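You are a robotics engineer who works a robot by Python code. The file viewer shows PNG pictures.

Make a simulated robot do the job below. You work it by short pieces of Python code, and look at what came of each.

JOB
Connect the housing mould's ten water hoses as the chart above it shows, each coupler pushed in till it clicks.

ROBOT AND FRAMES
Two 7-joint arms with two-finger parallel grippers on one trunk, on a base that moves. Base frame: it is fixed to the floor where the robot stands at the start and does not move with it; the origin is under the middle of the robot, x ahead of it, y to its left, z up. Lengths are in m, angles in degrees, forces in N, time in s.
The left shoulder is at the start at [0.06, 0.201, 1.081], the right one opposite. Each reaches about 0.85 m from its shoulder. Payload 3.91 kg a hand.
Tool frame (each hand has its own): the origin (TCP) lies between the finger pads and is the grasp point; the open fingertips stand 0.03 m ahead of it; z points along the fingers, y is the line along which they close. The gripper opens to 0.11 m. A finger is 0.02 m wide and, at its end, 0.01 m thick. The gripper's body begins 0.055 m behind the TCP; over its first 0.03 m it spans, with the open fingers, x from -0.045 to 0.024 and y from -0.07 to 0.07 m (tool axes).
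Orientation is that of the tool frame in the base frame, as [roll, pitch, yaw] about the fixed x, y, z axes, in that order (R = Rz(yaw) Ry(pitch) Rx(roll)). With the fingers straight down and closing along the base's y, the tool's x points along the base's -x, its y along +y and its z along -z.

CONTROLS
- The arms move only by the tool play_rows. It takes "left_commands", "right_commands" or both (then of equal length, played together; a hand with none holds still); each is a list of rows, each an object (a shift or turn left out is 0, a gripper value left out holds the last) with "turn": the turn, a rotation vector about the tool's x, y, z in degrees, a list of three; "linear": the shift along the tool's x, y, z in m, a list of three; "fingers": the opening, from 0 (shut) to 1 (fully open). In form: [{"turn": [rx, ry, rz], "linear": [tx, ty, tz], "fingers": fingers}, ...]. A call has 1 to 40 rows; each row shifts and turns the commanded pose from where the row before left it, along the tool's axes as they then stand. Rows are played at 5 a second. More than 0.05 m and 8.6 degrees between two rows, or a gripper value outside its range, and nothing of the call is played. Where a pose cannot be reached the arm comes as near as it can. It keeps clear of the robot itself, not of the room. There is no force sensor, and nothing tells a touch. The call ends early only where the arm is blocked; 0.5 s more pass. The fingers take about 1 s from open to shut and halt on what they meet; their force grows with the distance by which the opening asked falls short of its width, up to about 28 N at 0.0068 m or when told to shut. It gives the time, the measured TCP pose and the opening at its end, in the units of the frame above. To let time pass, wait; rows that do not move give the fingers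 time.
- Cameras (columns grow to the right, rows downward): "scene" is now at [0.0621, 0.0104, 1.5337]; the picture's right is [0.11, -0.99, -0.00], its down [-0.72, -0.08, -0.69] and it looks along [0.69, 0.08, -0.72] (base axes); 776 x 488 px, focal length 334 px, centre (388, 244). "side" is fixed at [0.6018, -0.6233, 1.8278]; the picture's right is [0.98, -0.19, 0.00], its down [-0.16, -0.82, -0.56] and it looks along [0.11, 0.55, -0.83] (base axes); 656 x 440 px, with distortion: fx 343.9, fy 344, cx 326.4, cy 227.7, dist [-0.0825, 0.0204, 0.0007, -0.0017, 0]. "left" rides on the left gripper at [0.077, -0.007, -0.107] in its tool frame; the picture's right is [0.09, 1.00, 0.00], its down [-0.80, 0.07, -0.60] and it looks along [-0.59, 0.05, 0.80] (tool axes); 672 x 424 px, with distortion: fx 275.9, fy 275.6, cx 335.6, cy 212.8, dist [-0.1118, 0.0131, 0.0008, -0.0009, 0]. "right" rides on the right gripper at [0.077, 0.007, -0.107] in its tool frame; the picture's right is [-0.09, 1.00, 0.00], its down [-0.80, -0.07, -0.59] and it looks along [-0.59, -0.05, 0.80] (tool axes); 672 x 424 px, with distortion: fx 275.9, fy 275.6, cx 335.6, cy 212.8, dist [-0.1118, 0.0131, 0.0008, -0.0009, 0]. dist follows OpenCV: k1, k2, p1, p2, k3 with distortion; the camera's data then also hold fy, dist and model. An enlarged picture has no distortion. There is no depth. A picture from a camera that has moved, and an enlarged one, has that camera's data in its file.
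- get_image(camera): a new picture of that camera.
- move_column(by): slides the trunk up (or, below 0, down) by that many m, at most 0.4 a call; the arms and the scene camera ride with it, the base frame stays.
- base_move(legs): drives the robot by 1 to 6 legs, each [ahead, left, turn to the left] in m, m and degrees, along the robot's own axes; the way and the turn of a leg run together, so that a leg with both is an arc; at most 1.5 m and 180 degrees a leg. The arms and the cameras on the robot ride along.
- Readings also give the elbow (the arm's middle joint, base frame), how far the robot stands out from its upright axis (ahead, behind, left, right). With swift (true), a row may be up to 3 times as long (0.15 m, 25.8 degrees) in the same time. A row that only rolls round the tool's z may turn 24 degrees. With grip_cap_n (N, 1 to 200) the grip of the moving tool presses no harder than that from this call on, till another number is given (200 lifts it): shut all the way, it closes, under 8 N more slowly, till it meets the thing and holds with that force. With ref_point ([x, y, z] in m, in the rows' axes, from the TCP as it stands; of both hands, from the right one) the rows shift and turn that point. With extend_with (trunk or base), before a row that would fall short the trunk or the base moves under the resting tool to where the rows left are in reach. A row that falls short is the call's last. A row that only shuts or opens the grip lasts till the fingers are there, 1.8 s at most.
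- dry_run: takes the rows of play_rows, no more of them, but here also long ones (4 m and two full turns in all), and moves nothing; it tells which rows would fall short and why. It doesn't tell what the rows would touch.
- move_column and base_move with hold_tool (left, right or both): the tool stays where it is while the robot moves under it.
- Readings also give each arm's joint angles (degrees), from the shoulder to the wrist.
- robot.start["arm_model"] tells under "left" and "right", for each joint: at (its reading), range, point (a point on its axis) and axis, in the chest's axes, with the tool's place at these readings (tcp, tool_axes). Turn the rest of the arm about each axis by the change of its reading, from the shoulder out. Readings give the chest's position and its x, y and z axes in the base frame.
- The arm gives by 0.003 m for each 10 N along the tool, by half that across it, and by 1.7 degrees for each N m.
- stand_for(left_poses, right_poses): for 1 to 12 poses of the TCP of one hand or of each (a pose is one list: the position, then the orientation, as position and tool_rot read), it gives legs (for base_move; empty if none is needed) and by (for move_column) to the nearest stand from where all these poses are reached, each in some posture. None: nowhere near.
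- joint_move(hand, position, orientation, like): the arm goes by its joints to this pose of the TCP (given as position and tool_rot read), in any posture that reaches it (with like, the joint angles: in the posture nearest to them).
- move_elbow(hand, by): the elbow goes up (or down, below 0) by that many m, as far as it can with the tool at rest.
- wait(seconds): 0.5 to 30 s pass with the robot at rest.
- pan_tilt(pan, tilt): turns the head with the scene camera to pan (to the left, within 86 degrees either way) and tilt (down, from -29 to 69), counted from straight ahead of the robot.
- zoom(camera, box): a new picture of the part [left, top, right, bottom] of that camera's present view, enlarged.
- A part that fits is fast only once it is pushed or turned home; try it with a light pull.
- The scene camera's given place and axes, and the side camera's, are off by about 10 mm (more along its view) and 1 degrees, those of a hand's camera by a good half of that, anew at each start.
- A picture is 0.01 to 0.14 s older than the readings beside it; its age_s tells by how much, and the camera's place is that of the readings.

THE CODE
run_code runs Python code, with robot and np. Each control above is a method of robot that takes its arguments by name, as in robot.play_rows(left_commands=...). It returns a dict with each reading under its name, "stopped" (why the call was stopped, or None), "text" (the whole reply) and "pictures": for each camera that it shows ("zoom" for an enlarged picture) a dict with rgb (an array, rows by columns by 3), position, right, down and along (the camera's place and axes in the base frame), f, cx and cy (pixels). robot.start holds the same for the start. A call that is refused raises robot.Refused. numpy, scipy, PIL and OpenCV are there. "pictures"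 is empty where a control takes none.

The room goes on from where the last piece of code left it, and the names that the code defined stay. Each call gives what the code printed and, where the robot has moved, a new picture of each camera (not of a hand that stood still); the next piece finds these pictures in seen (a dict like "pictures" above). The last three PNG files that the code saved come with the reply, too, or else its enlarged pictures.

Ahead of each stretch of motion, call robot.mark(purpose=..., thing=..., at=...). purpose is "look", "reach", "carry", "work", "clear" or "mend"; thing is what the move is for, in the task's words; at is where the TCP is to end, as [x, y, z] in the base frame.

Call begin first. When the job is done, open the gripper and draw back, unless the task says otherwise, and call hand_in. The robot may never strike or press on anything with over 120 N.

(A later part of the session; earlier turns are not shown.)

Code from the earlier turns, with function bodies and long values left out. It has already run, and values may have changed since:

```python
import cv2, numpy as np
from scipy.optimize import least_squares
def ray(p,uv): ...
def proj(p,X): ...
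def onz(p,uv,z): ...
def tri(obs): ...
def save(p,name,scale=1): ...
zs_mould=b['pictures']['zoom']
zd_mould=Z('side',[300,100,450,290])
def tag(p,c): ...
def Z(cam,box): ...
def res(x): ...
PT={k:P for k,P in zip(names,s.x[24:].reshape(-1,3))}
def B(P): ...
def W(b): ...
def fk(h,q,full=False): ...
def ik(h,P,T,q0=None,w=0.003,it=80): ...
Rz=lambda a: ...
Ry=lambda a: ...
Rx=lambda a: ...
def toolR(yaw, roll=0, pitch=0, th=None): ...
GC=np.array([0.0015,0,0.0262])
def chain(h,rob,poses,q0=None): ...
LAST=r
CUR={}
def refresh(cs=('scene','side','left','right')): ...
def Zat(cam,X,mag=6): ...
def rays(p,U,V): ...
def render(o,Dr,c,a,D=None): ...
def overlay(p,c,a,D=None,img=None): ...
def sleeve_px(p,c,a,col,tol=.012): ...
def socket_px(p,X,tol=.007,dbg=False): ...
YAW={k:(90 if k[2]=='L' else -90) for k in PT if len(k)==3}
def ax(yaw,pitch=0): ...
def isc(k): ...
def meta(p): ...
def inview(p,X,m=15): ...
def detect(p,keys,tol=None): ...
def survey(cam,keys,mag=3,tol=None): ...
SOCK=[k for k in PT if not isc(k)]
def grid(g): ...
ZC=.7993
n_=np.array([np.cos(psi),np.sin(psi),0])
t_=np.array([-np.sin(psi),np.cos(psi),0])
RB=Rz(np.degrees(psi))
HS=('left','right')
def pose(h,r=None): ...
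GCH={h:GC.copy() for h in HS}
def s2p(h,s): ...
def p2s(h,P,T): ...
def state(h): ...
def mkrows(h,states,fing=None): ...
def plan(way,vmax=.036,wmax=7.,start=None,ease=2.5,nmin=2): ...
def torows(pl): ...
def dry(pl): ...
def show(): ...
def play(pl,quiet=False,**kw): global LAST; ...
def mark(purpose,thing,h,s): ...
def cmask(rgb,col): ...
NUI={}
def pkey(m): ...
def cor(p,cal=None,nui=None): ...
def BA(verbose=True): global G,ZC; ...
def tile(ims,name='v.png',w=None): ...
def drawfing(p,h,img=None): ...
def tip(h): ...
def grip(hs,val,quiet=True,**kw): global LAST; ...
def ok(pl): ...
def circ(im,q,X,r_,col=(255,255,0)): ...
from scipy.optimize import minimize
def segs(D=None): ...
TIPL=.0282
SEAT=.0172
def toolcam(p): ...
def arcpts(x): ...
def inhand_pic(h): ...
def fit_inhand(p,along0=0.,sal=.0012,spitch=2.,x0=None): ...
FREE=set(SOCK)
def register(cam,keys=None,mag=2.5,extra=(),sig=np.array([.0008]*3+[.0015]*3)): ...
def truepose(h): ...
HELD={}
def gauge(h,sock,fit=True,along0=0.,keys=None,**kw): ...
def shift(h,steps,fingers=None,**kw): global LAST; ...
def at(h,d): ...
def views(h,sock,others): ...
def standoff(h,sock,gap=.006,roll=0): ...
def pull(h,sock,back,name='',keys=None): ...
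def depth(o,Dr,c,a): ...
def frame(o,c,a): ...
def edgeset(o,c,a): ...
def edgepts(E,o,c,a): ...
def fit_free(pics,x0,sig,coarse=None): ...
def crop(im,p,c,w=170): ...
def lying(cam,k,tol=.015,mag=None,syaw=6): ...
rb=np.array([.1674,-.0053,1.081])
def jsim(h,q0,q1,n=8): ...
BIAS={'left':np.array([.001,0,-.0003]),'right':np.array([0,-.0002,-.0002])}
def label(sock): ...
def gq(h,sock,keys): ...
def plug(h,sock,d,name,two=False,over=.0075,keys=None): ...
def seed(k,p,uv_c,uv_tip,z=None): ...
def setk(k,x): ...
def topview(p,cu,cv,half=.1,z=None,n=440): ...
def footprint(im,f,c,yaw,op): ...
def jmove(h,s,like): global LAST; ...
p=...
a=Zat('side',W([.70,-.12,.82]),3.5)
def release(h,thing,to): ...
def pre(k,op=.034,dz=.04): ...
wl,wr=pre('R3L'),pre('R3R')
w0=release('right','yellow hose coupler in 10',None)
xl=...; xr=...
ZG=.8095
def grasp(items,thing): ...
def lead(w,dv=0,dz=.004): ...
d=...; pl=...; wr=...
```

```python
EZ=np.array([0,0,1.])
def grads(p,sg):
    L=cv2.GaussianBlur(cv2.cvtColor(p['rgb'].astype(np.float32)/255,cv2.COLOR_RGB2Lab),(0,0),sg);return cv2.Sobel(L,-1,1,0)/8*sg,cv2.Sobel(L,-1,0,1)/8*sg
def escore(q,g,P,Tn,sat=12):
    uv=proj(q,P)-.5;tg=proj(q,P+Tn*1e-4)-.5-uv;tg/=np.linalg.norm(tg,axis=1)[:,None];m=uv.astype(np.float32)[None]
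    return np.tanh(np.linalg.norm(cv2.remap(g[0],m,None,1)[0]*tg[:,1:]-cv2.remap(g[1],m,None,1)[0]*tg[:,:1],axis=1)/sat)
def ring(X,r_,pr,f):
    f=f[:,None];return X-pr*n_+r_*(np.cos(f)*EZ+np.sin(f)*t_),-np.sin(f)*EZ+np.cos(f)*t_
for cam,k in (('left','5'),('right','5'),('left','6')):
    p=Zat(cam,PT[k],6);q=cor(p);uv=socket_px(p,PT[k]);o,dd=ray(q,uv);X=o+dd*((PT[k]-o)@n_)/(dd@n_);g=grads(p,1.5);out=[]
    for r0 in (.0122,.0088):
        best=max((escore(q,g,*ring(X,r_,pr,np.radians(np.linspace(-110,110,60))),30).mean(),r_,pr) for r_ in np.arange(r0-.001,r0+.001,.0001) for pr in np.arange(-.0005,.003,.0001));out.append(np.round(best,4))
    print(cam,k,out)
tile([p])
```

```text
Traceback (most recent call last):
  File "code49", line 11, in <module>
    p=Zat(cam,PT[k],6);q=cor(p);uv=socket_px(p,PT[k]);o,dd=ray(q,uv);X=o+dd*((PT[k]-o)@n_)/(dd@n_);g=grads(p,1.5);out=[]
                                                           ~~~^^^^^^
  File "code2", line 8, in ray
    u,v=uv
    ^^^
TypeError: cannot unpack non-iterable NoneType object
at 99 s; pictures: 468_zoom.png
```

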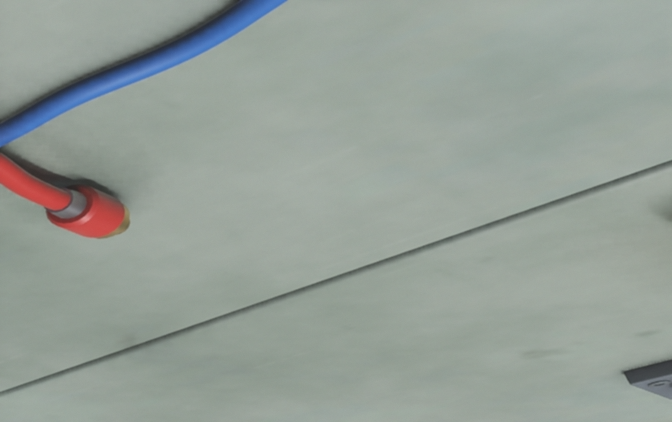

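```python
refresh()
for cam,k in (('left','5'),('right','5'),('left','6'),('side','OB')):
    p=Zat(cam,PT[k],6);q=cor(p);uv=socket_px(p,PT[k]);o,dd=ray(q,uv);X=o+dd*((PT[k]-o)@n_)/(dd@n_);g=grads(p,1.5);out=[]
    for r0 in (.0122,.0088):
        best=max((escore(q,g,*ring(X,r_,pr,np.radians(np.linspace(-180,180,90))),30).mean(),r_,pr) for r_ in np.arange(r0-.001,r0+.001,.0001) for pr in np.arange(-.0005,.003,.0001));out.append(np.round(best,4))
    print(cam,k,out)
    if cam=='right':pp=p
tile([pp])
```

```text
left 5 [array([0.2933, 0.0124, 0.0003]), array([0.2712, 0.0092, 0.0008])]
right 5 [array([0.2724, 0.0125, 0.0007]), array([0.1337, 0.0092, 0.0011])]
left 6 [array([0.2894, 0.0124, 0.0004]), array([0.2656, 0.0092, 0.001 ])]
side OB [array([0.2976, 0.0127, 0.0006]), array([0.2627, 0.0085, 0.0006])]
at 99 s; pictures: v.png
```

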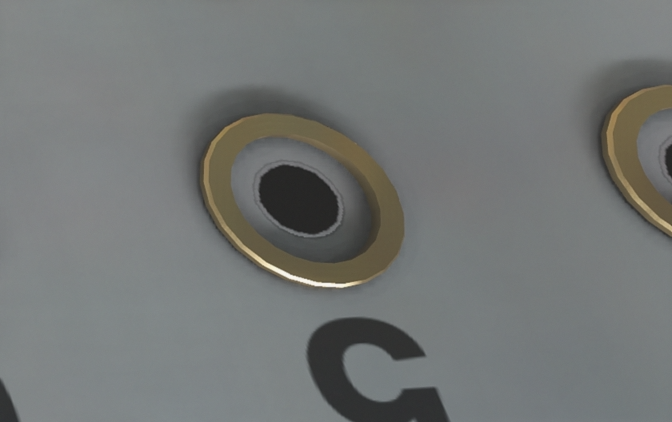

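```python
from matplotlib.path import Path as MPath
```

```text
Traceback (most recent call last):
  File "code51", line 2, in <module>
    from matplotlib.path import Path as MPath
ModuleNotFoundError: No module named 'matplotlib'
at 99 s; pictures: none, as the robot has not moved
```

```python
POLY={'right':[[(110,322),(138,264),(492,246),(514,305),(558,424),(62,424)],[(248,264),(268,200),(284,164),(308,164),(305,262)],[(333,160),(358,161),(376,257),(332,260)]],
      'left':[[(126,290),(158,231),(526,256),(549,312),(598,424),(70,424)],[(278,243),(303,155),(326,155),(324,248)],[(352,158),(374,158),(406,253),(352,250)]]}
GM={}
for h in HS:
    m=np.zeros((424,672),np.uint8)
    for pg in POLY[h]:cv2.fillPoly(m,[np.array(pg)],1)
    GM[h]=m>0
def hidden(h,P):
    uv=np.atleast_2d(proj(cor(CUR[h]),P));u=uv[:,0].astype(int);v=uv[:,1].astype(int);out=(u<4)|(u>667)|(v<4)|(v>419)
    return out|GM[h][np.clip(v,0,423),np.clip(u,0,671)]
ALLF=np.radians(np.arange(0,360,20.))
def register(cam,keys=None,mag=2.5,extra=(),sig=np.array([.0008]*3+[.0015]*3)):
    p=CUR[cam];key=pkey(p);NUI.pop(key,None)
    keys=[k for k in (FREE if keys is None else keys) if cam not in HS or (np.linalg.norm(PT[k]-p['position'])<.36 and inview(p,PT[k]) and not hidden(cam,ring(PT[k],.0085,0,ALLF)[0]).any())]
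    o=survey(cam,keys,mag,.005)
    def rs(e):
        r=[]
        for m,k,uv in o:
            q=cor(m,None,{key:e});dep=(PT[k]-q['position'])@q['along'];r+=list((proj(q,PT[k])-uv)*dep/q['f']/.0002)
        return np.r_[r,e/sig]
    while True:
        s=least_squares(rs,np.zeros(6),x_scale=.001,loss='soft_l1',f_scale=1.5);e=np.abs(s.fun[:-6]).reshape(-1,2).max(1)*.2 if o else np.zeros(1)
        if e.max()<.45 or len(o)<3:break
        o.pop(int(e.argmax()))
    NUI[key]=s.x
    return [x[1] for x in o],e.max()
def ringreg(h,sock,dbg=False):
    """refine the hand camera's pose on ring edges round the target"""
    p0=CUR[h];key=pkey(p0);e0=NUI.get(key,np.zeros(6)).copy();q0=cor(p0);o=q0['position'];P_,T_=truepose(h);c,a=P_+T_@HELD[h][0],T_@HELD[h][1]
    ks=sorted([k for k in SOCK if inview(p0,PT[k])and np.linalg.norm(PT[k]-o)<.27],key=lambda k:np.linalg.norm(PT[k]-PT[sock]));items=[];f=np.radians(np.arange(0,360,4.))
    for k in ks:
        A=[ring(PT[k],.0092,.001,f),ring(PT[k],.0122,.001,f)];P=np.vstack([x[0] for x in A]);Tn=np.vstack([x[1] for x in A]);vis=~hidden(h,P)&(depth(o,P-o,c,a*1)>.999)
        if k not in FREE and k!=sock:vis&=depth(o,P-o,PT[k]-SEAT*n_,n_)>.99
        if vis.sum()<25:continue
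        items.append((k,Zat(h,PT[k],5),P[vis],Tn[vis]))
        if len(items)>=5:break
    sig=np.array([.0008]*3+[.0015]*3);e=e0.copy()
    for sg in (3.,1.6):
        gs=[grads(it[1],sg) for it in items]
        def fn(y):
            e=y*sig;t=0
            for (k,p,P,Tn),g in zip(items,gs):t+=escore(cor(p,None,{key:e}),g,P,Tn).sum()*(2 if k==sock else 1)
            return -t/60+.02*(y*y).sum()
        y0=e/sig;s=minimize(fn,y0,method='Powell',options=dict(xtol=.02,ftol=1e-3,direc=np.eye(6)*.3));e=s.x*sig
    before=B(truepose(h)[0]);NUI[key]=e;dl=(B(truepose(h)[0])-before)*1e3
    if dbg:
        ims=[]
        for k,p,P,Tn in items[:4]:
            im=p['rgb'].copy()
            for u,v in proj(cor(p),P)[::2]:cv2.circle(im,(int(u),int(v)),1,(0,255,0),-1)
            ims.append(crop(im,p,PT[k],150))
        tile(ims)
    return [it[0] for it in items],dl
def gauge(h,sock,fit=True,along0=0.,keys=None,rings=True,dbg=False,**kw):
    refresh((h,));ks,e=register(h,[k for k in (keys or FREE) if k!=sock]);im=None;rr=''
    if fit:
        x,c,a,s_,im=fit_inhand(inhand_pic(h),along0,**kw);HELD[h]=(c,a,x)
    if rings and (fit or len(ks)<2):
        rk,dl=ringreg(h,sock,dbg);rr=f' rings {rk} {dl.round(1)}'
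    c,a,x=HELD[h];P,T=truepose(h);tp=P+T@(c+a*TIPL);aw=RB.T@T@a;d=B(tp)-B(PT[sock])
    print(f"{h}->{sock}: tip-socket mm {(d*1e3).round(2)} yaw {np.degrees(np.arctan2(aw[1],aw[0])):.1f} pitch {np.degrees(np.arcsin(aw[2])):.1f} | inhand {(x*[1e3,1e3,1e3,1,1]).round(1)}"+(f" q{s_:.2f}" if fit else '')+f" | ref {ks} res {e:.2f}{rr} | true-read {((B(P)-B(pose(h)[0]))*1e3).round(1)}")
    return d,im
import time;t0=time.time();d,im=gauge('right','OC',dbg=True);print(time.time()-t0)
```

```text
right->OC: tip-socket mm [-3.74 -0.28  1.66] yaw -0.3 pitch 0.4 | inhand [ 0.8 -0.4  0.2  0.4 -0.4] q0.56 | ref ['9', '5', '4'] res 0.05 rings ['OC', 'OD', '12', '6', '11'] [ 0.3  0.4 -0.3] | true-read [ 1.6 -0.  -0.9]
14.385628938674927
at 99 s; pictures: v.png
```

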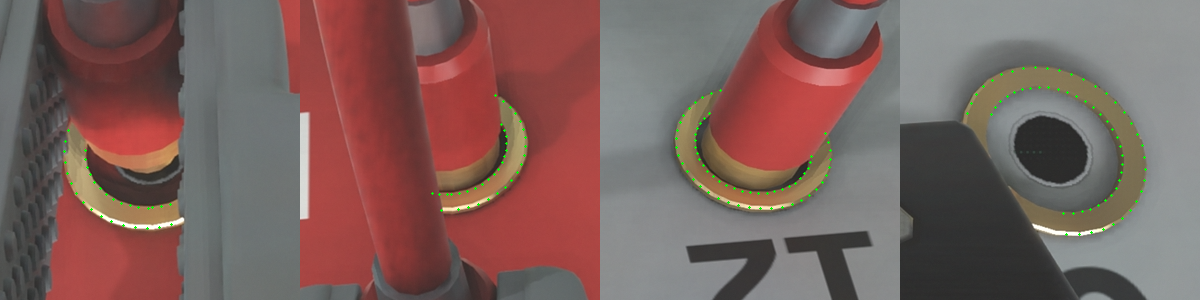

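```python
def refit(h):
    refresh((h,));x,c,a,s_,im=fit_inhand(inhand_pic(h),HELD[h][2][0]*.5,sal=.001);HELD[h]=(c,a,x);print(h,'inhand',(x*[1e3,1e3,1e3,1,1]).round(2),'q%.2f'%s_)
if plug('right','OC',d,'red hose',two=False):
    refit('left');wl=standoff('left','6');w0=release('right','red hose coupler in OUT C',None)
    pl=plan({'left':[None,[.748,-.08,.975,7,0,0],lead(wl),wl],'right':[w0,[.715,-.31,1.0,-20,0,0,.034],[.665,-.355,1.01,-42,0,0,.034],[.66,-.36,1.01,-45,0,0,.034]]},vmax=.03)
    if ok(pl):
        mark('carry','red hose coupler to 6','left',wl);r=play(pl)
        d,im=gauge('left','6',along0=.0005);refresh(('side',));views('left','6',[('side',20)])
```

```text
pushed [ 9.4 -0.   0.1] dpitch -1.0
pushed more [ 9.7 -0.1 -0.1] dpitch -1.4
pulled [ 9.3 -0.2 -0.4] dpitch -0.1, slip [0.2 0.1 0.4] CHECK t 101.7
at 102 s; pictures: scene, right, side, 497_zoom.png, 498_zoom.png, 499_zoom.png
```

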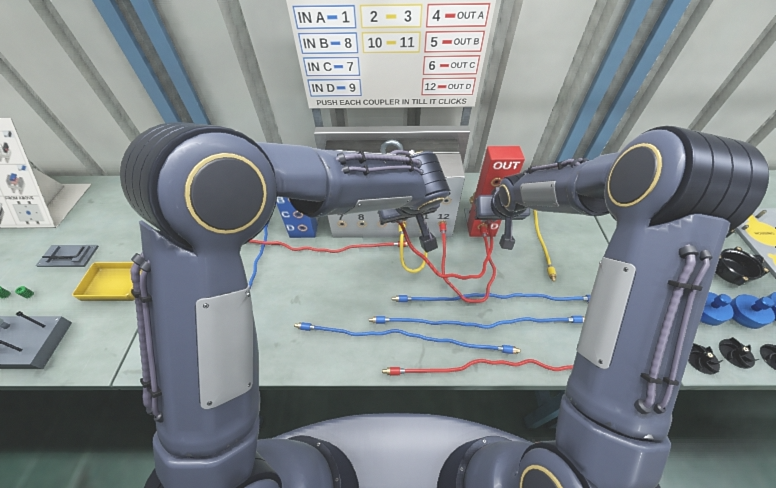

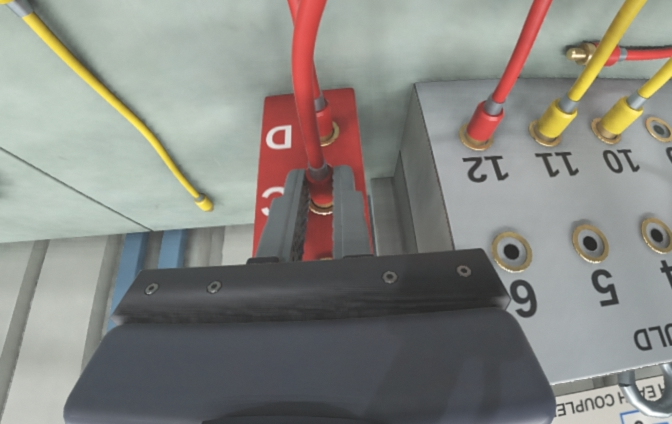

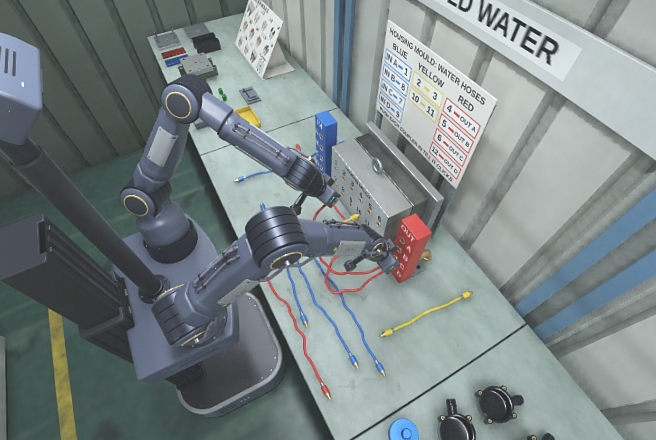

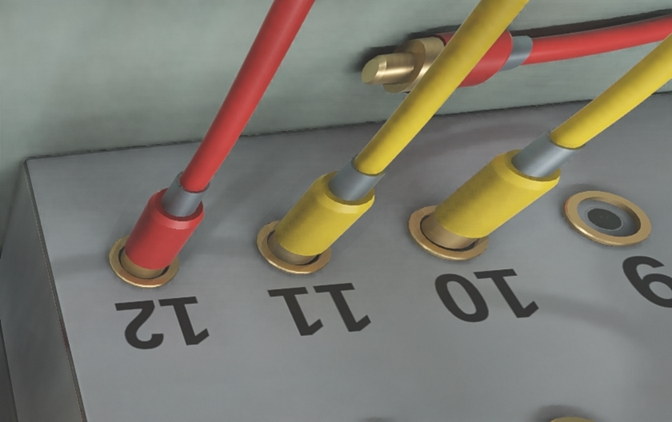

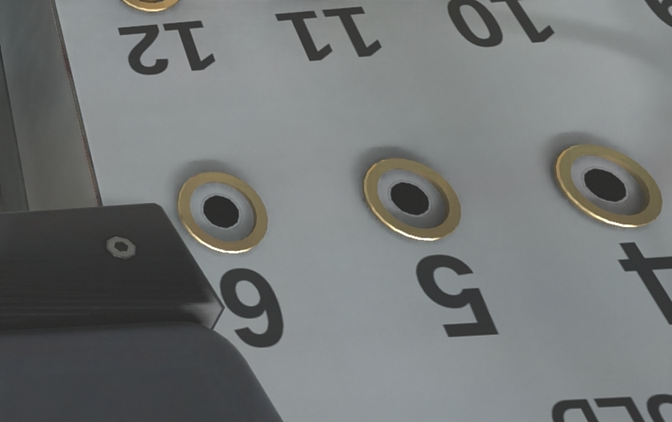

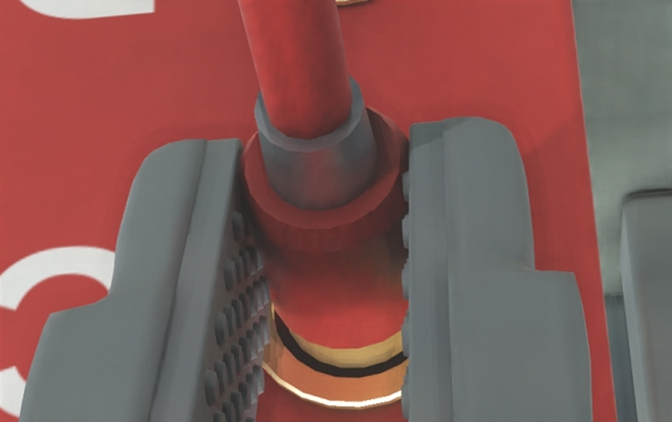

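```python
refresh();register('left')
def seatview(cam,k,mag):
    z=Zat(cam,PT[k]-.012*n_,mag);im=overlay(z,PT[k]-SEAT*n_,n_);return crop(im,z,PT[k]-.012*n_,150)
tile([seatview('side','OC',20),seatview('left','OC',7),seatview('left','OD',7),seatview('left','12',6),seatview('left','10',6)])
print(state('right'),LAST['right_opening'])
```

```text
[ 0.8026 -0.2452  0.8996  0.0997  0.1732  0.0002] 0.0153
at 102 s; pictures: v.png
```

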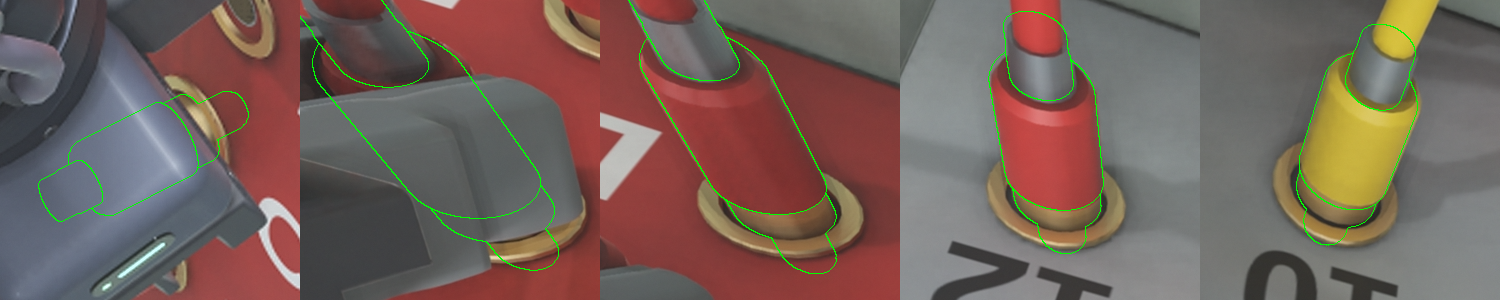

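```python
dA=gq('right','OC',None);shift('right',[[-.0025,0,0]]);dB=gq('right','OC',None);print(dA*1e3,dB*1e3,state('right'));tile([seatview('left','OC',7)])
```

```text
[ 9.2623 -0.1788 -0.4331] [ 9.8393  0.0398 -0.2864] [ 0.8025 -0.2453  0.8995 -0.0003  0.1725  0.4002]
at 102 s; pictures: scene, side, v.png
```

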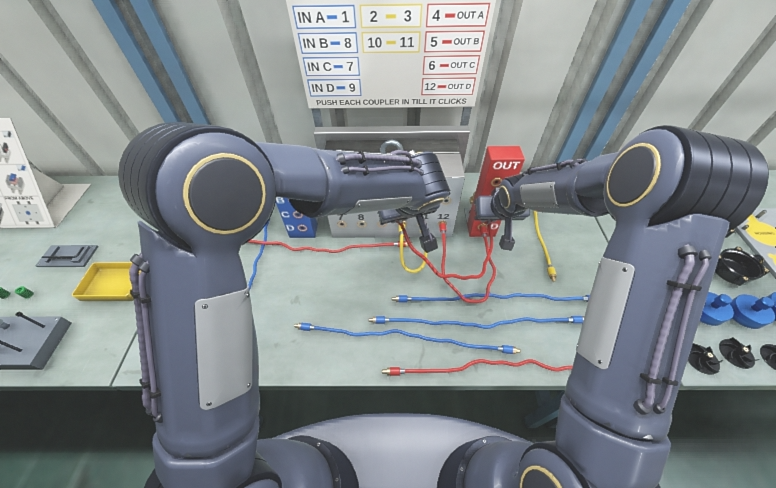

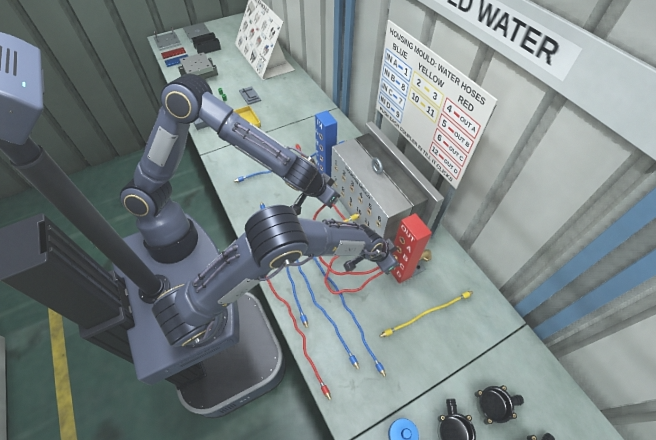

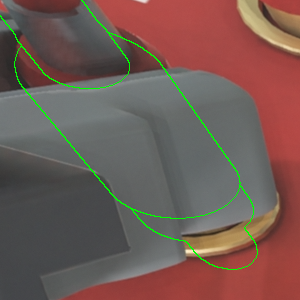

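```python
FREE.discard('OC');BIAS['right']=np.array([-.0008,-.0001,0])
def plug(h,sock,d,name,over=.0078,keys=None):
    d=d-BIAS[h];keys=keys or [k for k in FREE if k!=sock];nm=label(sock)
    if np.abs(d[1:]).max()>.004 or not -.012<d[0]<-.0015:print('NOT READY');return False
    robot.mark(purpose='work',thing=f'{name} coupler into {nm}',at=at(h,[.011-d[0],-d[1],-d[2]]))
    first=np.array([max(0,-d[0]-.0025)*.6,-d[1]*.9,-d[2]*.9]);rem=-d[0]-first[0];s0=state(h)
    shift(h,[first,[rem/2,0,0],[rem/2+.001,0,0]]+[[(.010+over)/4,0,-.00015]]*4)
    s1=state(h);d2=gq(h,sock,keys);print('pushed',(d2*1e3).round(1),'dpitch %.1f'%(s1[5]-s0[5]))
    if .005<d2[0]<.0092 and np.abs(d2[1:]).max()<.0016:
        shift(h,[[.0015,0,0]]*2);over+=.003;s1=state(h);d2=gq(h,sock,keys);print('pushed more',(d2*1e3).round(1),'dpitch %.1f'%(s1[5]-s0[5]))
    if d2[0]<.009:print('NOT HOME, overshoot',over);return False
    robot.mark(purpose='work',thing=f'light pull on {name} coupler in {nm}',at=at(h,[0,0,0]))
    back=over+.011-d2[0]+.0042
    shift(h,[[-back/3,0,.0002]]*3);s2=state(h);d3=gq(h,sock,keys)
    x,c,a,s_,im=fit_inhand(inhand_pic(h),HELD[h][2][0]);slip=(x[:3]-HELD[h][2][:3])*1e3
    good=d3[0]>.009 and d3[0]-d2[0]>-.0012
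    print('pulled',(d3*1e3).round(1),'dpitch %.1f, slip'%(s2[5]-s0[5]),slip.round(1),'LATCHED' if good else 'CHECK','t',LAST['clock'])
    if good:FREE.discard(sock)
    save(im[:,170:500],'v.png');return good
refit('left');wl=standoff('left','6');w0=release('right','red hose coupler in OUT C',None)
pl=plan({'left':[None,[.748,-.08,.975,7,0,0],lead(wl),wl],'right':[w0,[.715,-.31,1.0,-20,0,0,.034],[.665,-.355,1.01,-42,0,0,.034],[.66,-.36,1.01,-45,0,0,.034]]},vmax=.03)
if ok(pl):
    mark('carry','red hose coupler to 6','left',wl);r=play(pl)
    d,im=gauge('left','6',along0=.0005);refresh(('side',));views('left','6',[('side',20)])
```

```text
left inhand [ 1.24 -0.01  1.43 -0.53  0.49] q0.57
t 105.7 rows 12
left [ 0.7887 -0.1342  0.9457 -0.0003  0.      0.4   ] open 0.0152 q [-33.2, 65.7, 7.4, 62.6, -55.0, 50.2, 66.2] elb [0.48 0.08 1.27]
right [  0.661   -0.3591   1.0077 -45.0503   0.0862   0.5   ] open 0.0332 q [-37.0, 22.8, -50.1, 109.2, -38.4, 31.5, 63.8] elb [ 0.33 -0.24  1.4 ]
left->6: tip-socket mm [-4.44 -0.47 -0.86] yaw 0.7 pitch -0.2 | inhand [ 1.2 -0.   1.4 -0.5  0.6] q0.60 | ref ['8', '9', 'OB', '2', '1', '3', '4', '5'] res 0.16 rings ['6', '5', '12', '11', '4'] [-0.   0.1 -0.3] | true-read [ 0.5 -1.3 -0.4]
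at 106 s; pictures: scene, right, left, side, v.png
```

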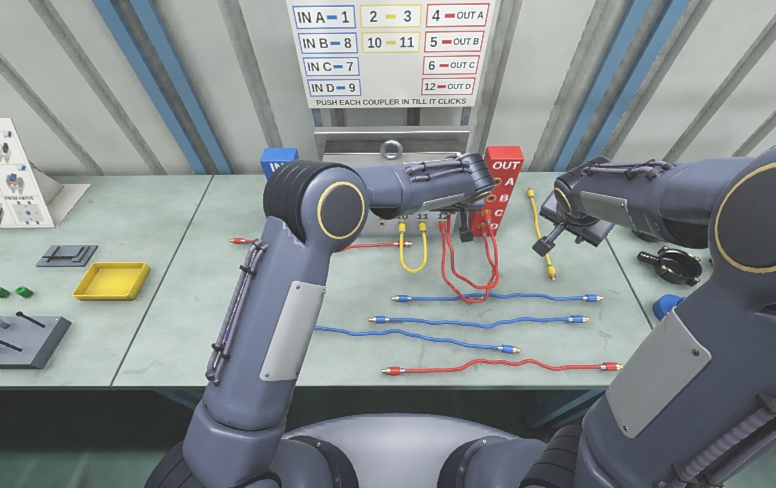

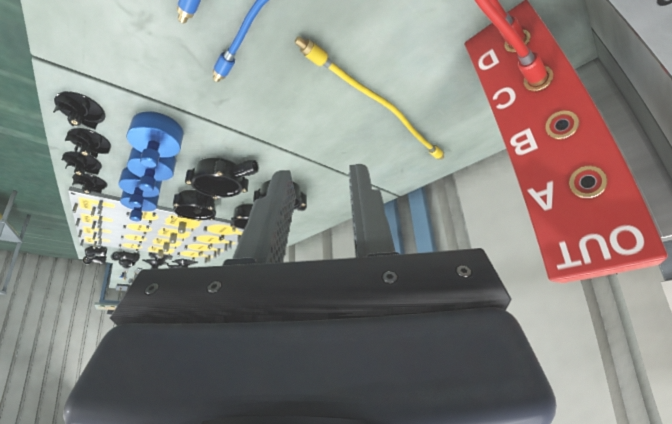

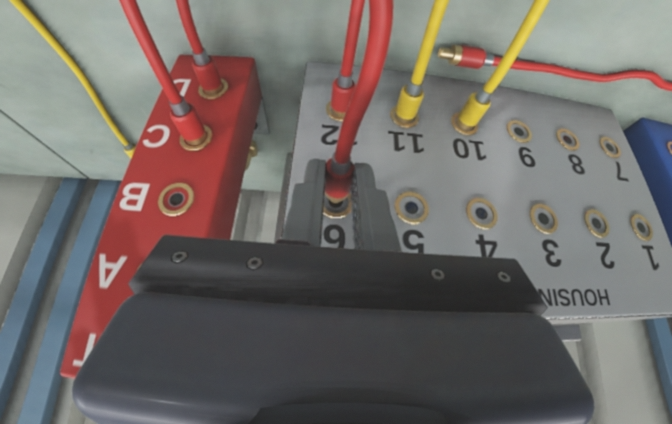

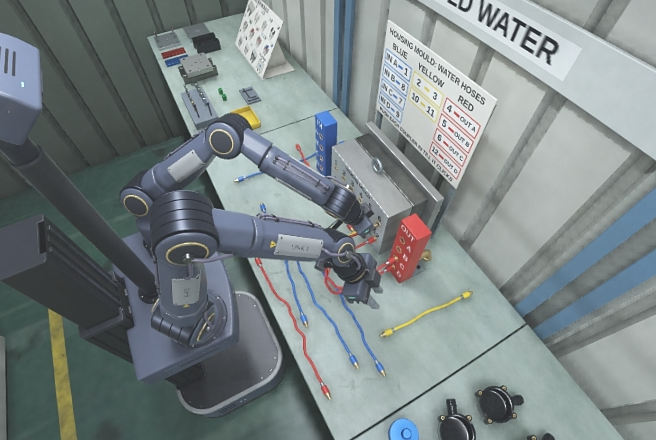

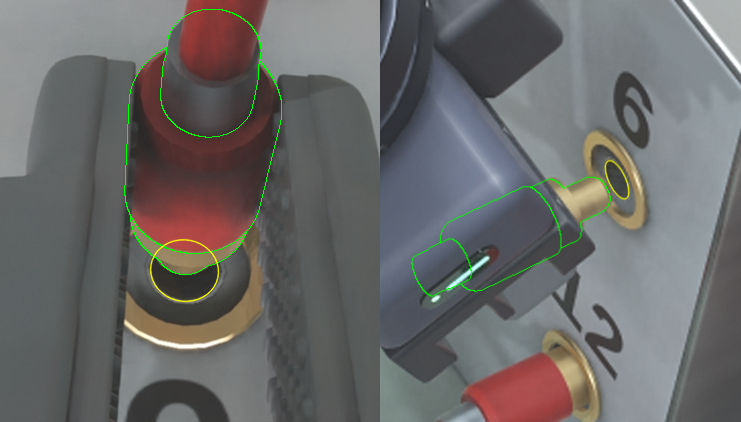

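```python
g=plug('left','6',d,'red hose')
def onu(p,uv,u):
    o,dd=ray(cor(p),uv);return B(o+dd*(u-o@n_)/(dd@n_))
print('mould top',onu(zs_mould,(581,156),.823),onu(zs_mould,(551,351),.823),'OUT top',onu(zs_mould,(646,95),.823),onu(zs_mould,(737,87),.823))
print('IN',onu(zs_mould,(71,415),.823),onu(zs_mould,(150,405),.823),onu(zd_mould,(187,38),.823),onu(zd_mould,(211,68),.823))
for tgt in ([.50,.44],[.45,.42],[.50,.48],[.47,.46]):
    e=np.array([.7925,-.026]);h0=np.array([.807,.431])
    for s_ in np.linspace(0,1,100):
        hp=h0+(np.array(tgt)-h0)*s_;dv=hp-e;L=np.linalg.norm(dv)
        if L>.445:e+=dv/L*(L-.445)
    print(tgt,e,np.degrees(np.arctan2(-dv[1],-dv[0])))
```

```text
pushed [9.7 0.  0.4] dpitch -1.0
pulled [9.5 0.1 0.5] dpitch 0.4, slip [ 0.  0. -0.] LATCHED t 108.3
mould top [ 0.823  -0.1658  1.0208] [ 0.823  -0.1694  0.8015] OUT top [ 0.823  -0.2125  1.0714] [ 0.823  -0.2907  1.0695]
IN [0.823  0.2915 0.8037] [0.823  0.219  0.8026] [0.823  0.2921 1.0683] [0.823  0.2161 1.0676]
[0.5, 0.44] [0.7547 0.0751] -55.091066161343164
[0.45, 0.42] [0.7403 0.0827] -49.282701655568886
[0.5, 0.48] [0.7461 0.1093] -56.42051339604691
[0.47, 0.46] [0.7394 0.1058] -52.75063331020779
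at 108 s; pictures: scene, left, side, v.png
```

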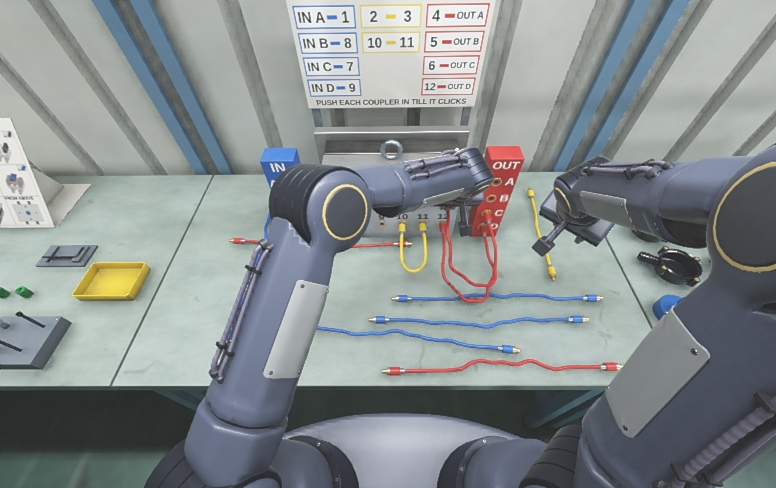

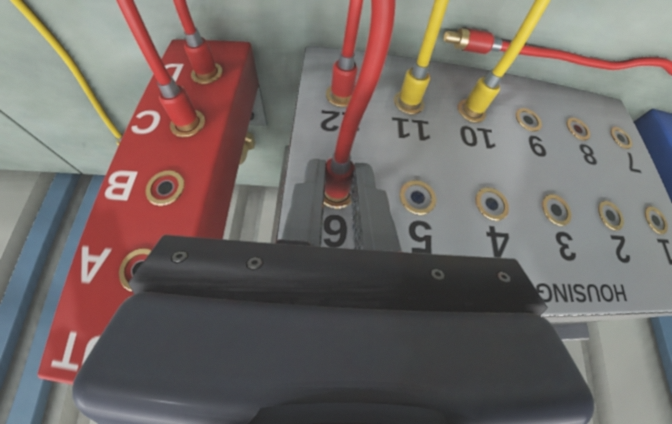

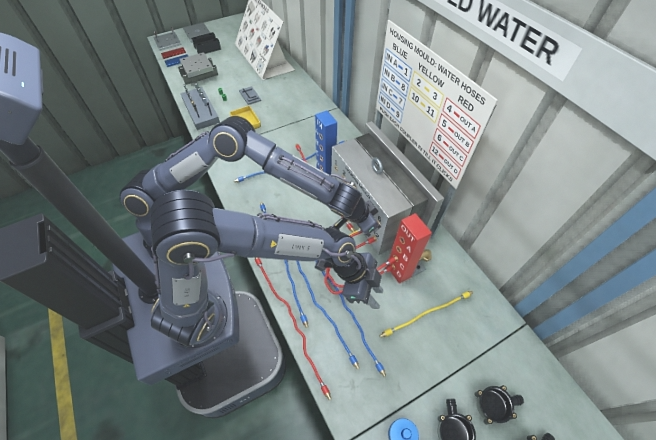

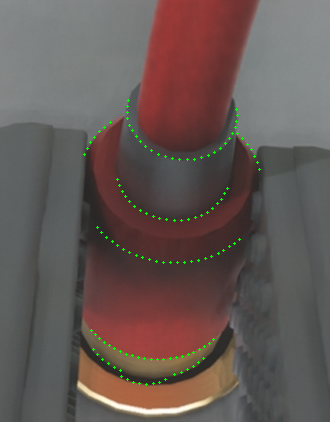

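```python
w0=release('left','red hose coupler in 6',None)
b=B(PT['R1L']);wl=np.array([b[0],b[1],ZC+.04,78,0,-12,.038])
pl=plan({'left':[w0,[.70,.02,1.03,22,0,-3,.036],[.69,.33,.98,68,0,-10,.038],[.755,.428,.90,77,0,-12,.038],wl],
         'right':[None,[.66,-.35,1.01,-45,0,0],[.665,-.2,1.0,-48,0,0],[.67,-.11,.98,-50,0,0],[.675,-.08,.975,-50,0,0]]},vmax=.036,wmax=7.5)
if ok(pl):
    mark('reach','red hose for 5 - OUT B','left',wl);r=play(pl);refresh()
    xl,im1=lying('left','R1L');tile([im1,Zat('side',W([.8,.34,.92]),6),Zat('scene',W([.8,.34,.92]),5)])
```

```text
t 115.6 rows 24
left [  0.8104   0.4293   0.8504  78.002    0.195  -12.2998] open 0.0371 q [11.5, 61.5, -10.2, 50.4, -31.0, 57.7, 76.3] elb [0.52 0.31 1.21]
right [  0.6724  -0.079    0.9752 -50.0003  -0.1734  -0.0998] open 0.0332 q [-59.0, 49.5, -39.0, 95.5, -24.3, 48.8, 93.7] elb [ 0.36 -0.07  1.37]
R1L left found [ 0.8067  0.4285  0.8099 83.8619 -0.5093] q0.42 moved mm [-0.4 -1. ]
at 116 s; pictures: scene, right, left, side, v.png
```

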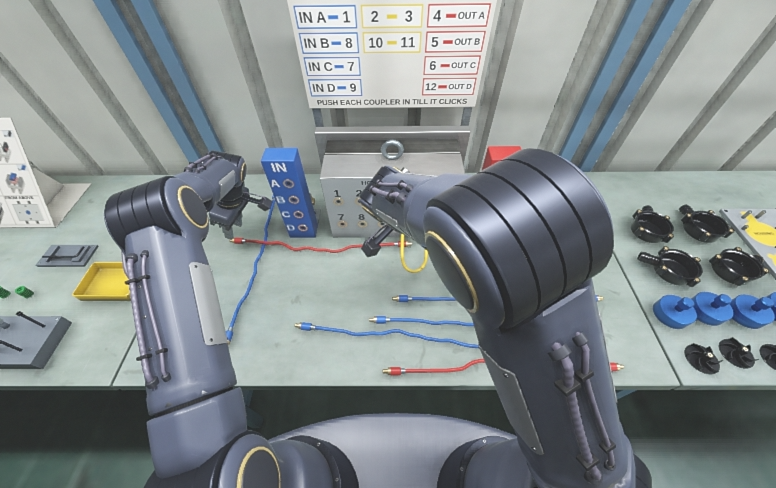

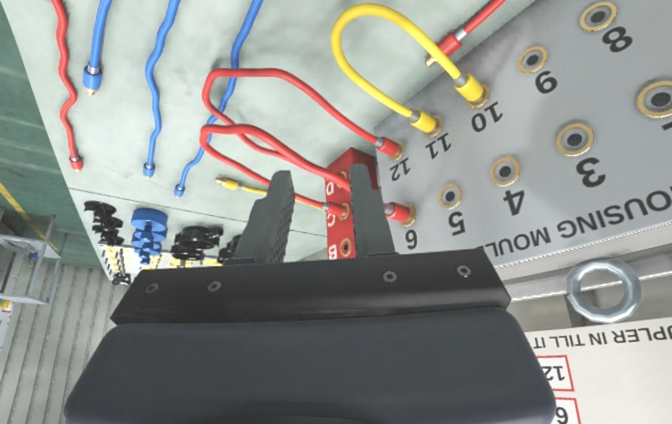

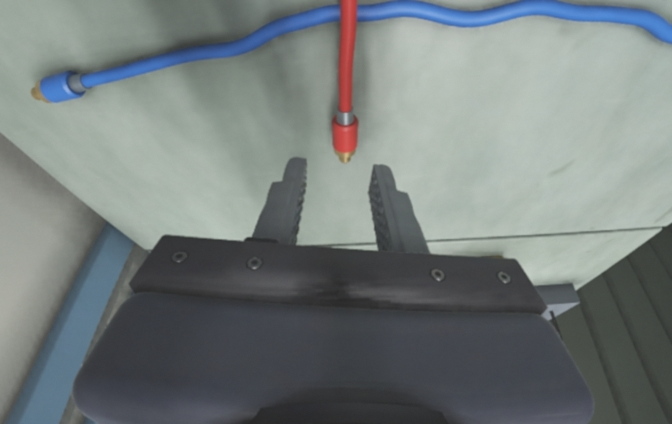

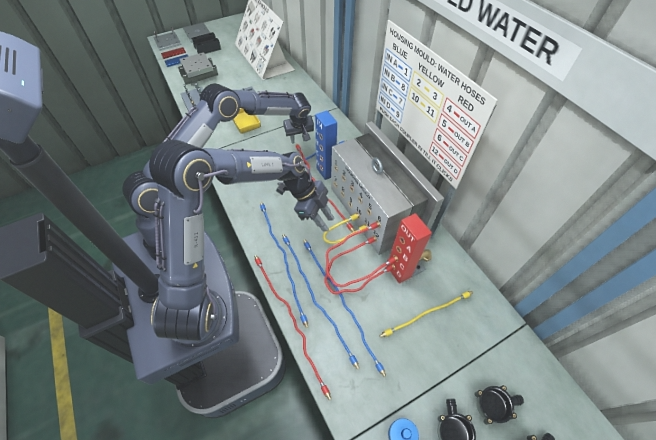

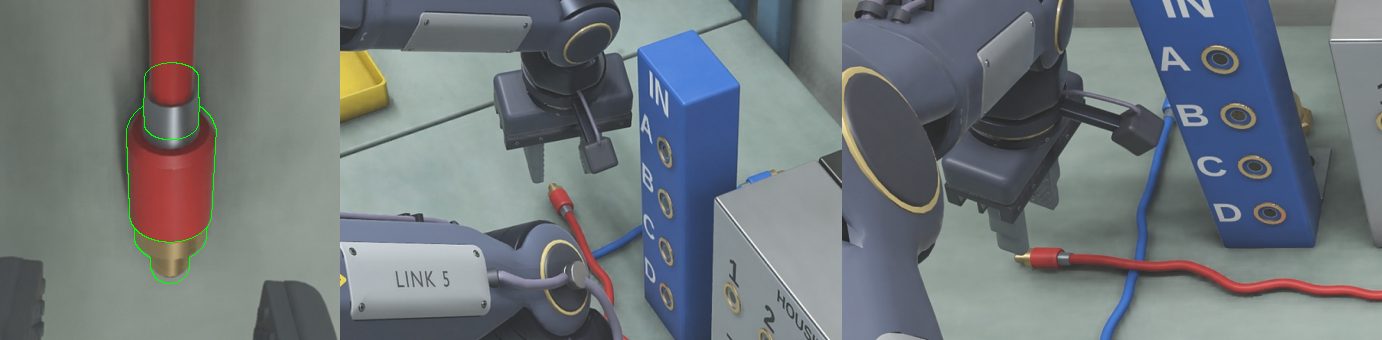

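```python
wl=[.8067,.4285,.809,80,0,-12]
mark('reach','red hose for 5 - OUT B','left',wl);play(plan({'left':[wl]},vmax=.018,ease=1.5),quiet=True);grip(['left'],0);refresh(('left',))
x,c,a_,s_,im=fit_inhand(inhand_pic('left'),0.,sal=.001,spitch=10);HELD['left']=(c,a_,x);print(LAST['left_opening'],x,s_)
wl=[.47,.455,.90,88,0,-8]
pl=plan({'left':[[.785,.432,.86,80,0,-12],[.64,.445,.895,84,0,-10],wl]},vmax=.03)
if .0135<LAST['left_opening']<.0175 and ok(pl):
    mark('carry','red hose for 5 - OUT B','left',wl);r=play(pl);refresh()
    a=Zat('side',W([.74,.1,.81]),5);b=Zat('scene',W([.74,.1,.81]),5);tile([im[:,170:500],a,b])
```

```text
0.0155 [0.0004 0.0001 0.003  6.5958 0.4495] 0.6102385488888648
t 121.7 rows 16
left [ 0.4711  0.4539  0.898  88.0997  0.     -7.7   ] open 0.0155 q [0.4, 16.0, -35.6, 126.3, -61.1, 28.5, 107.2] elb [0.32 0.31 1.38]
right [  0.6725  -0.0789   0.9755 -50.0003  -0.1734  -0.0998] open 0.0332 q [-58.9, 49.4, -39.0, 95.2, -24.3, 49.2, 93.4] elb [ 0.36 -0.08  1.36]
at 122 s; pictures: scene, left, side, v.png
```

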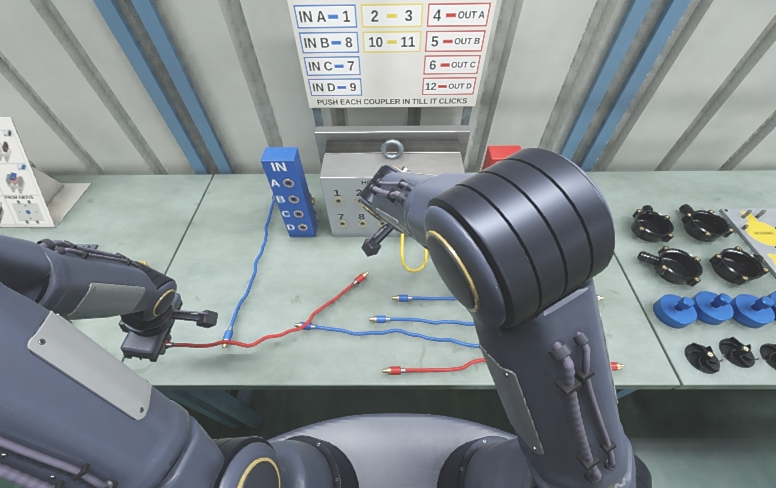

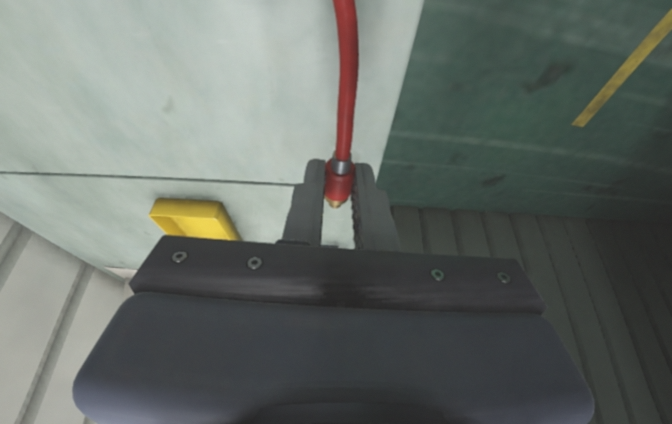

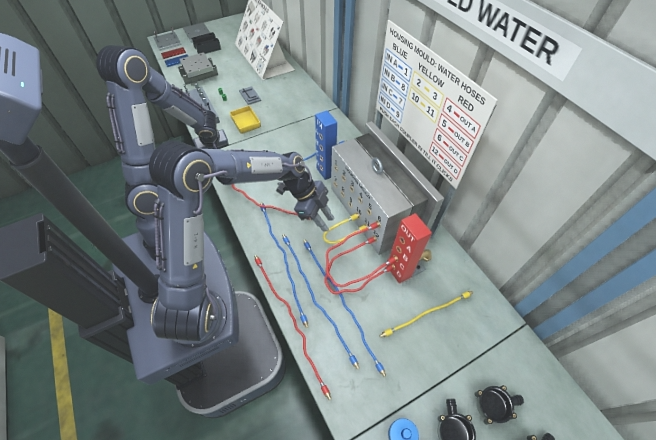

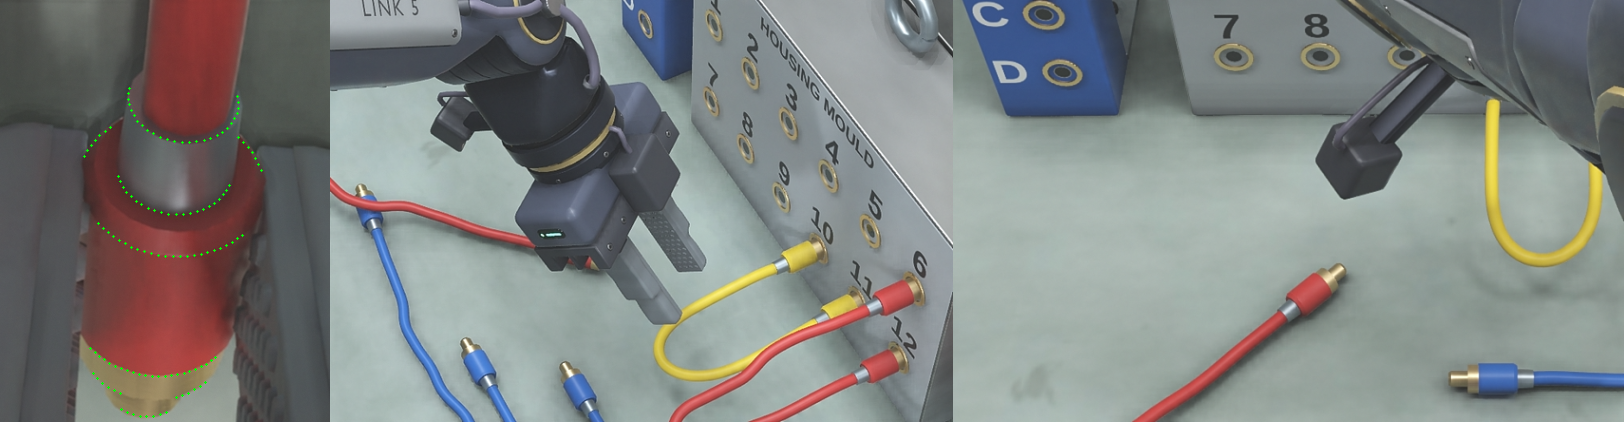

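```python
def simq(pl,step=4):
    for h,S in pl.items():
        q=np.array(LAST[h+'_joint angles']);Q=[];E=[]
        for s in S:
            T=toolR(s[3],s[4],s[5]);q,e=ik(h,s[:3]-T@GCH[h]-rb,T,q);Q.append(q);E.append(e)
        Q=np.array(Q);print(h,'min',Q.min(0).round(),'max',Q.max(0).round(),'end',q.round(),'err %.4f'%max(E))
seed('R1R',b,(412,338),(451,310));x,im1=lying('scene','R1R');setk('R1R',x)
wr=pre('R1R');pl=plan({'right':[[.68,.04,.905,-44,0,0],wr]},vmax=.033);simq(pl)
if ok(pl):
    mark('reach','red hose for 5 - OUT B','right',wr);r=play(pl);refresh();xr,im2=lying('right','R1R');tile([im1,im2])
```

```text
R1R [0.6811 0.084  0.81  ] -48.63084338934412
R1R scene found [  0.6788   0.0846   0.81   -44.6717  -0.3554] q0.59 moved mm [-2.3  0.6]
right min [-60.  50. -39.  72. -24.  49.  93.] max [-58.  77. -30.  94. -18.  51. 103.] end [-59.  77. -30.  72. -18.  51. 103.] err 0.0001
t 123.8 rows 9
left [ 0.4712  0.4538  0.8981 88.0997  0.     -7.7   ] open 0.0155 q [0.3, 15.9, -35.6, 126.4, -61.1, 28.6, 107.3] elb [0.32 0.31 1.38]
right [  0.6773   0.0864   0.851  -44.3503   0.2595   0.1003] open 0.0332 q [-60.5, 76.7, -30.4, 73.5, -18.0, 50.0, 102.6] elb [0.39 0.03 1.25]
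R1R right found [  0.6746   0.0881   0.8099 -44.6398  -0.8121] q0.51 moved mm [-4.2  3.5]
at 124 s; pictures: scene, right, side, v.png
```

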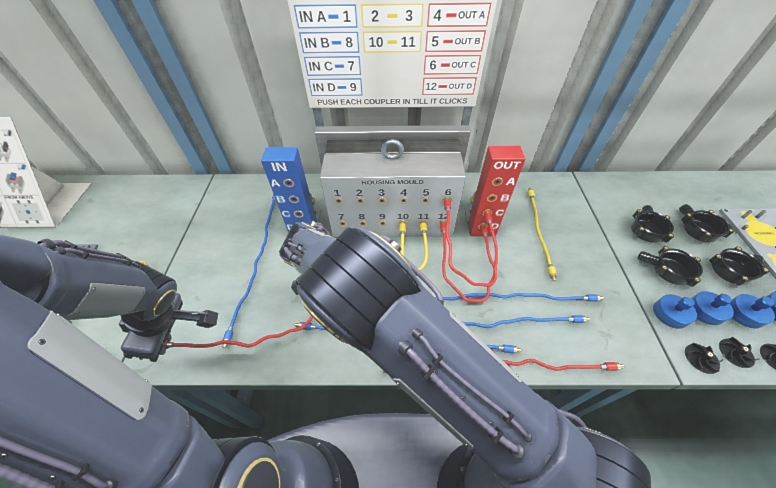

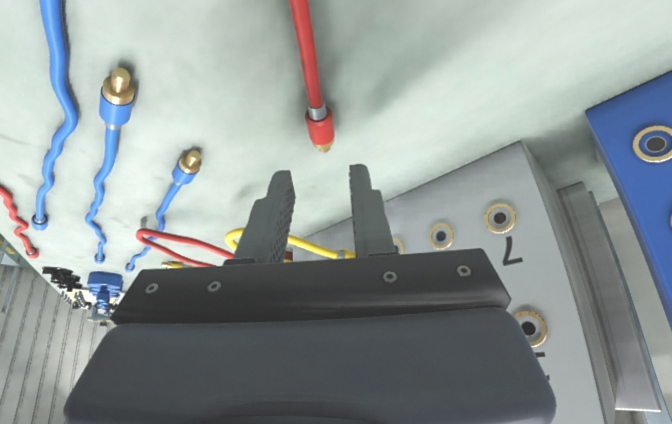

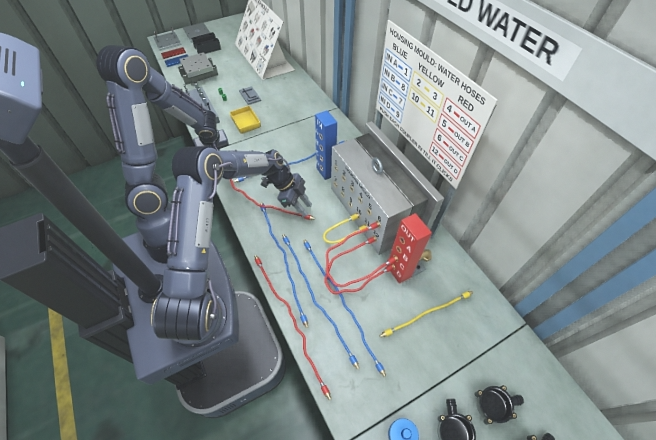

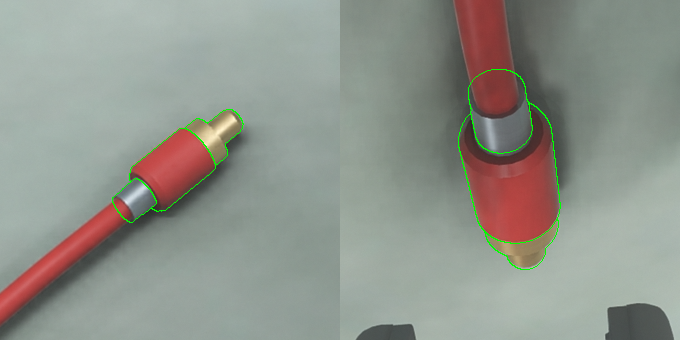

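```python
xs,im1=lying('side','R1R',mag=12);print(register('right'));xr,im2=lying('right','R1R')
ps=[Zat('side',PT['R1R'],10),Zat('right',PT['R1R'],3.5)];x,s_=fit_free(ps,xs,[.003,.003,.002,3,4]);print(x,s_,B(truepose('right')[0])-B(pose('right')[0]))
tile([im1,im2]+[crop(overlay(p,W(x[:3]),ax(x[3],x[4])),p,W(x[:3])) for p in ps])
```

```text
R1R side NO BLOB [  0.6788   0.085    0.81   -45.5045   0.0092] q0.43 moved mm [0.  0.4]
(['7'], np.float64(0.07125107219464162))
R1R right found [  0.678    0.0845   0.8099 -44.5361  -0.7783] q0.54 moved mm [-0.8 -0. ]
[  0.678    0.0847   0.8102 -44.2101  -1.0705] 0.469898068973403 [ 0.     -0.0017  0.0019]
at 124 s; pictures: v.png
```

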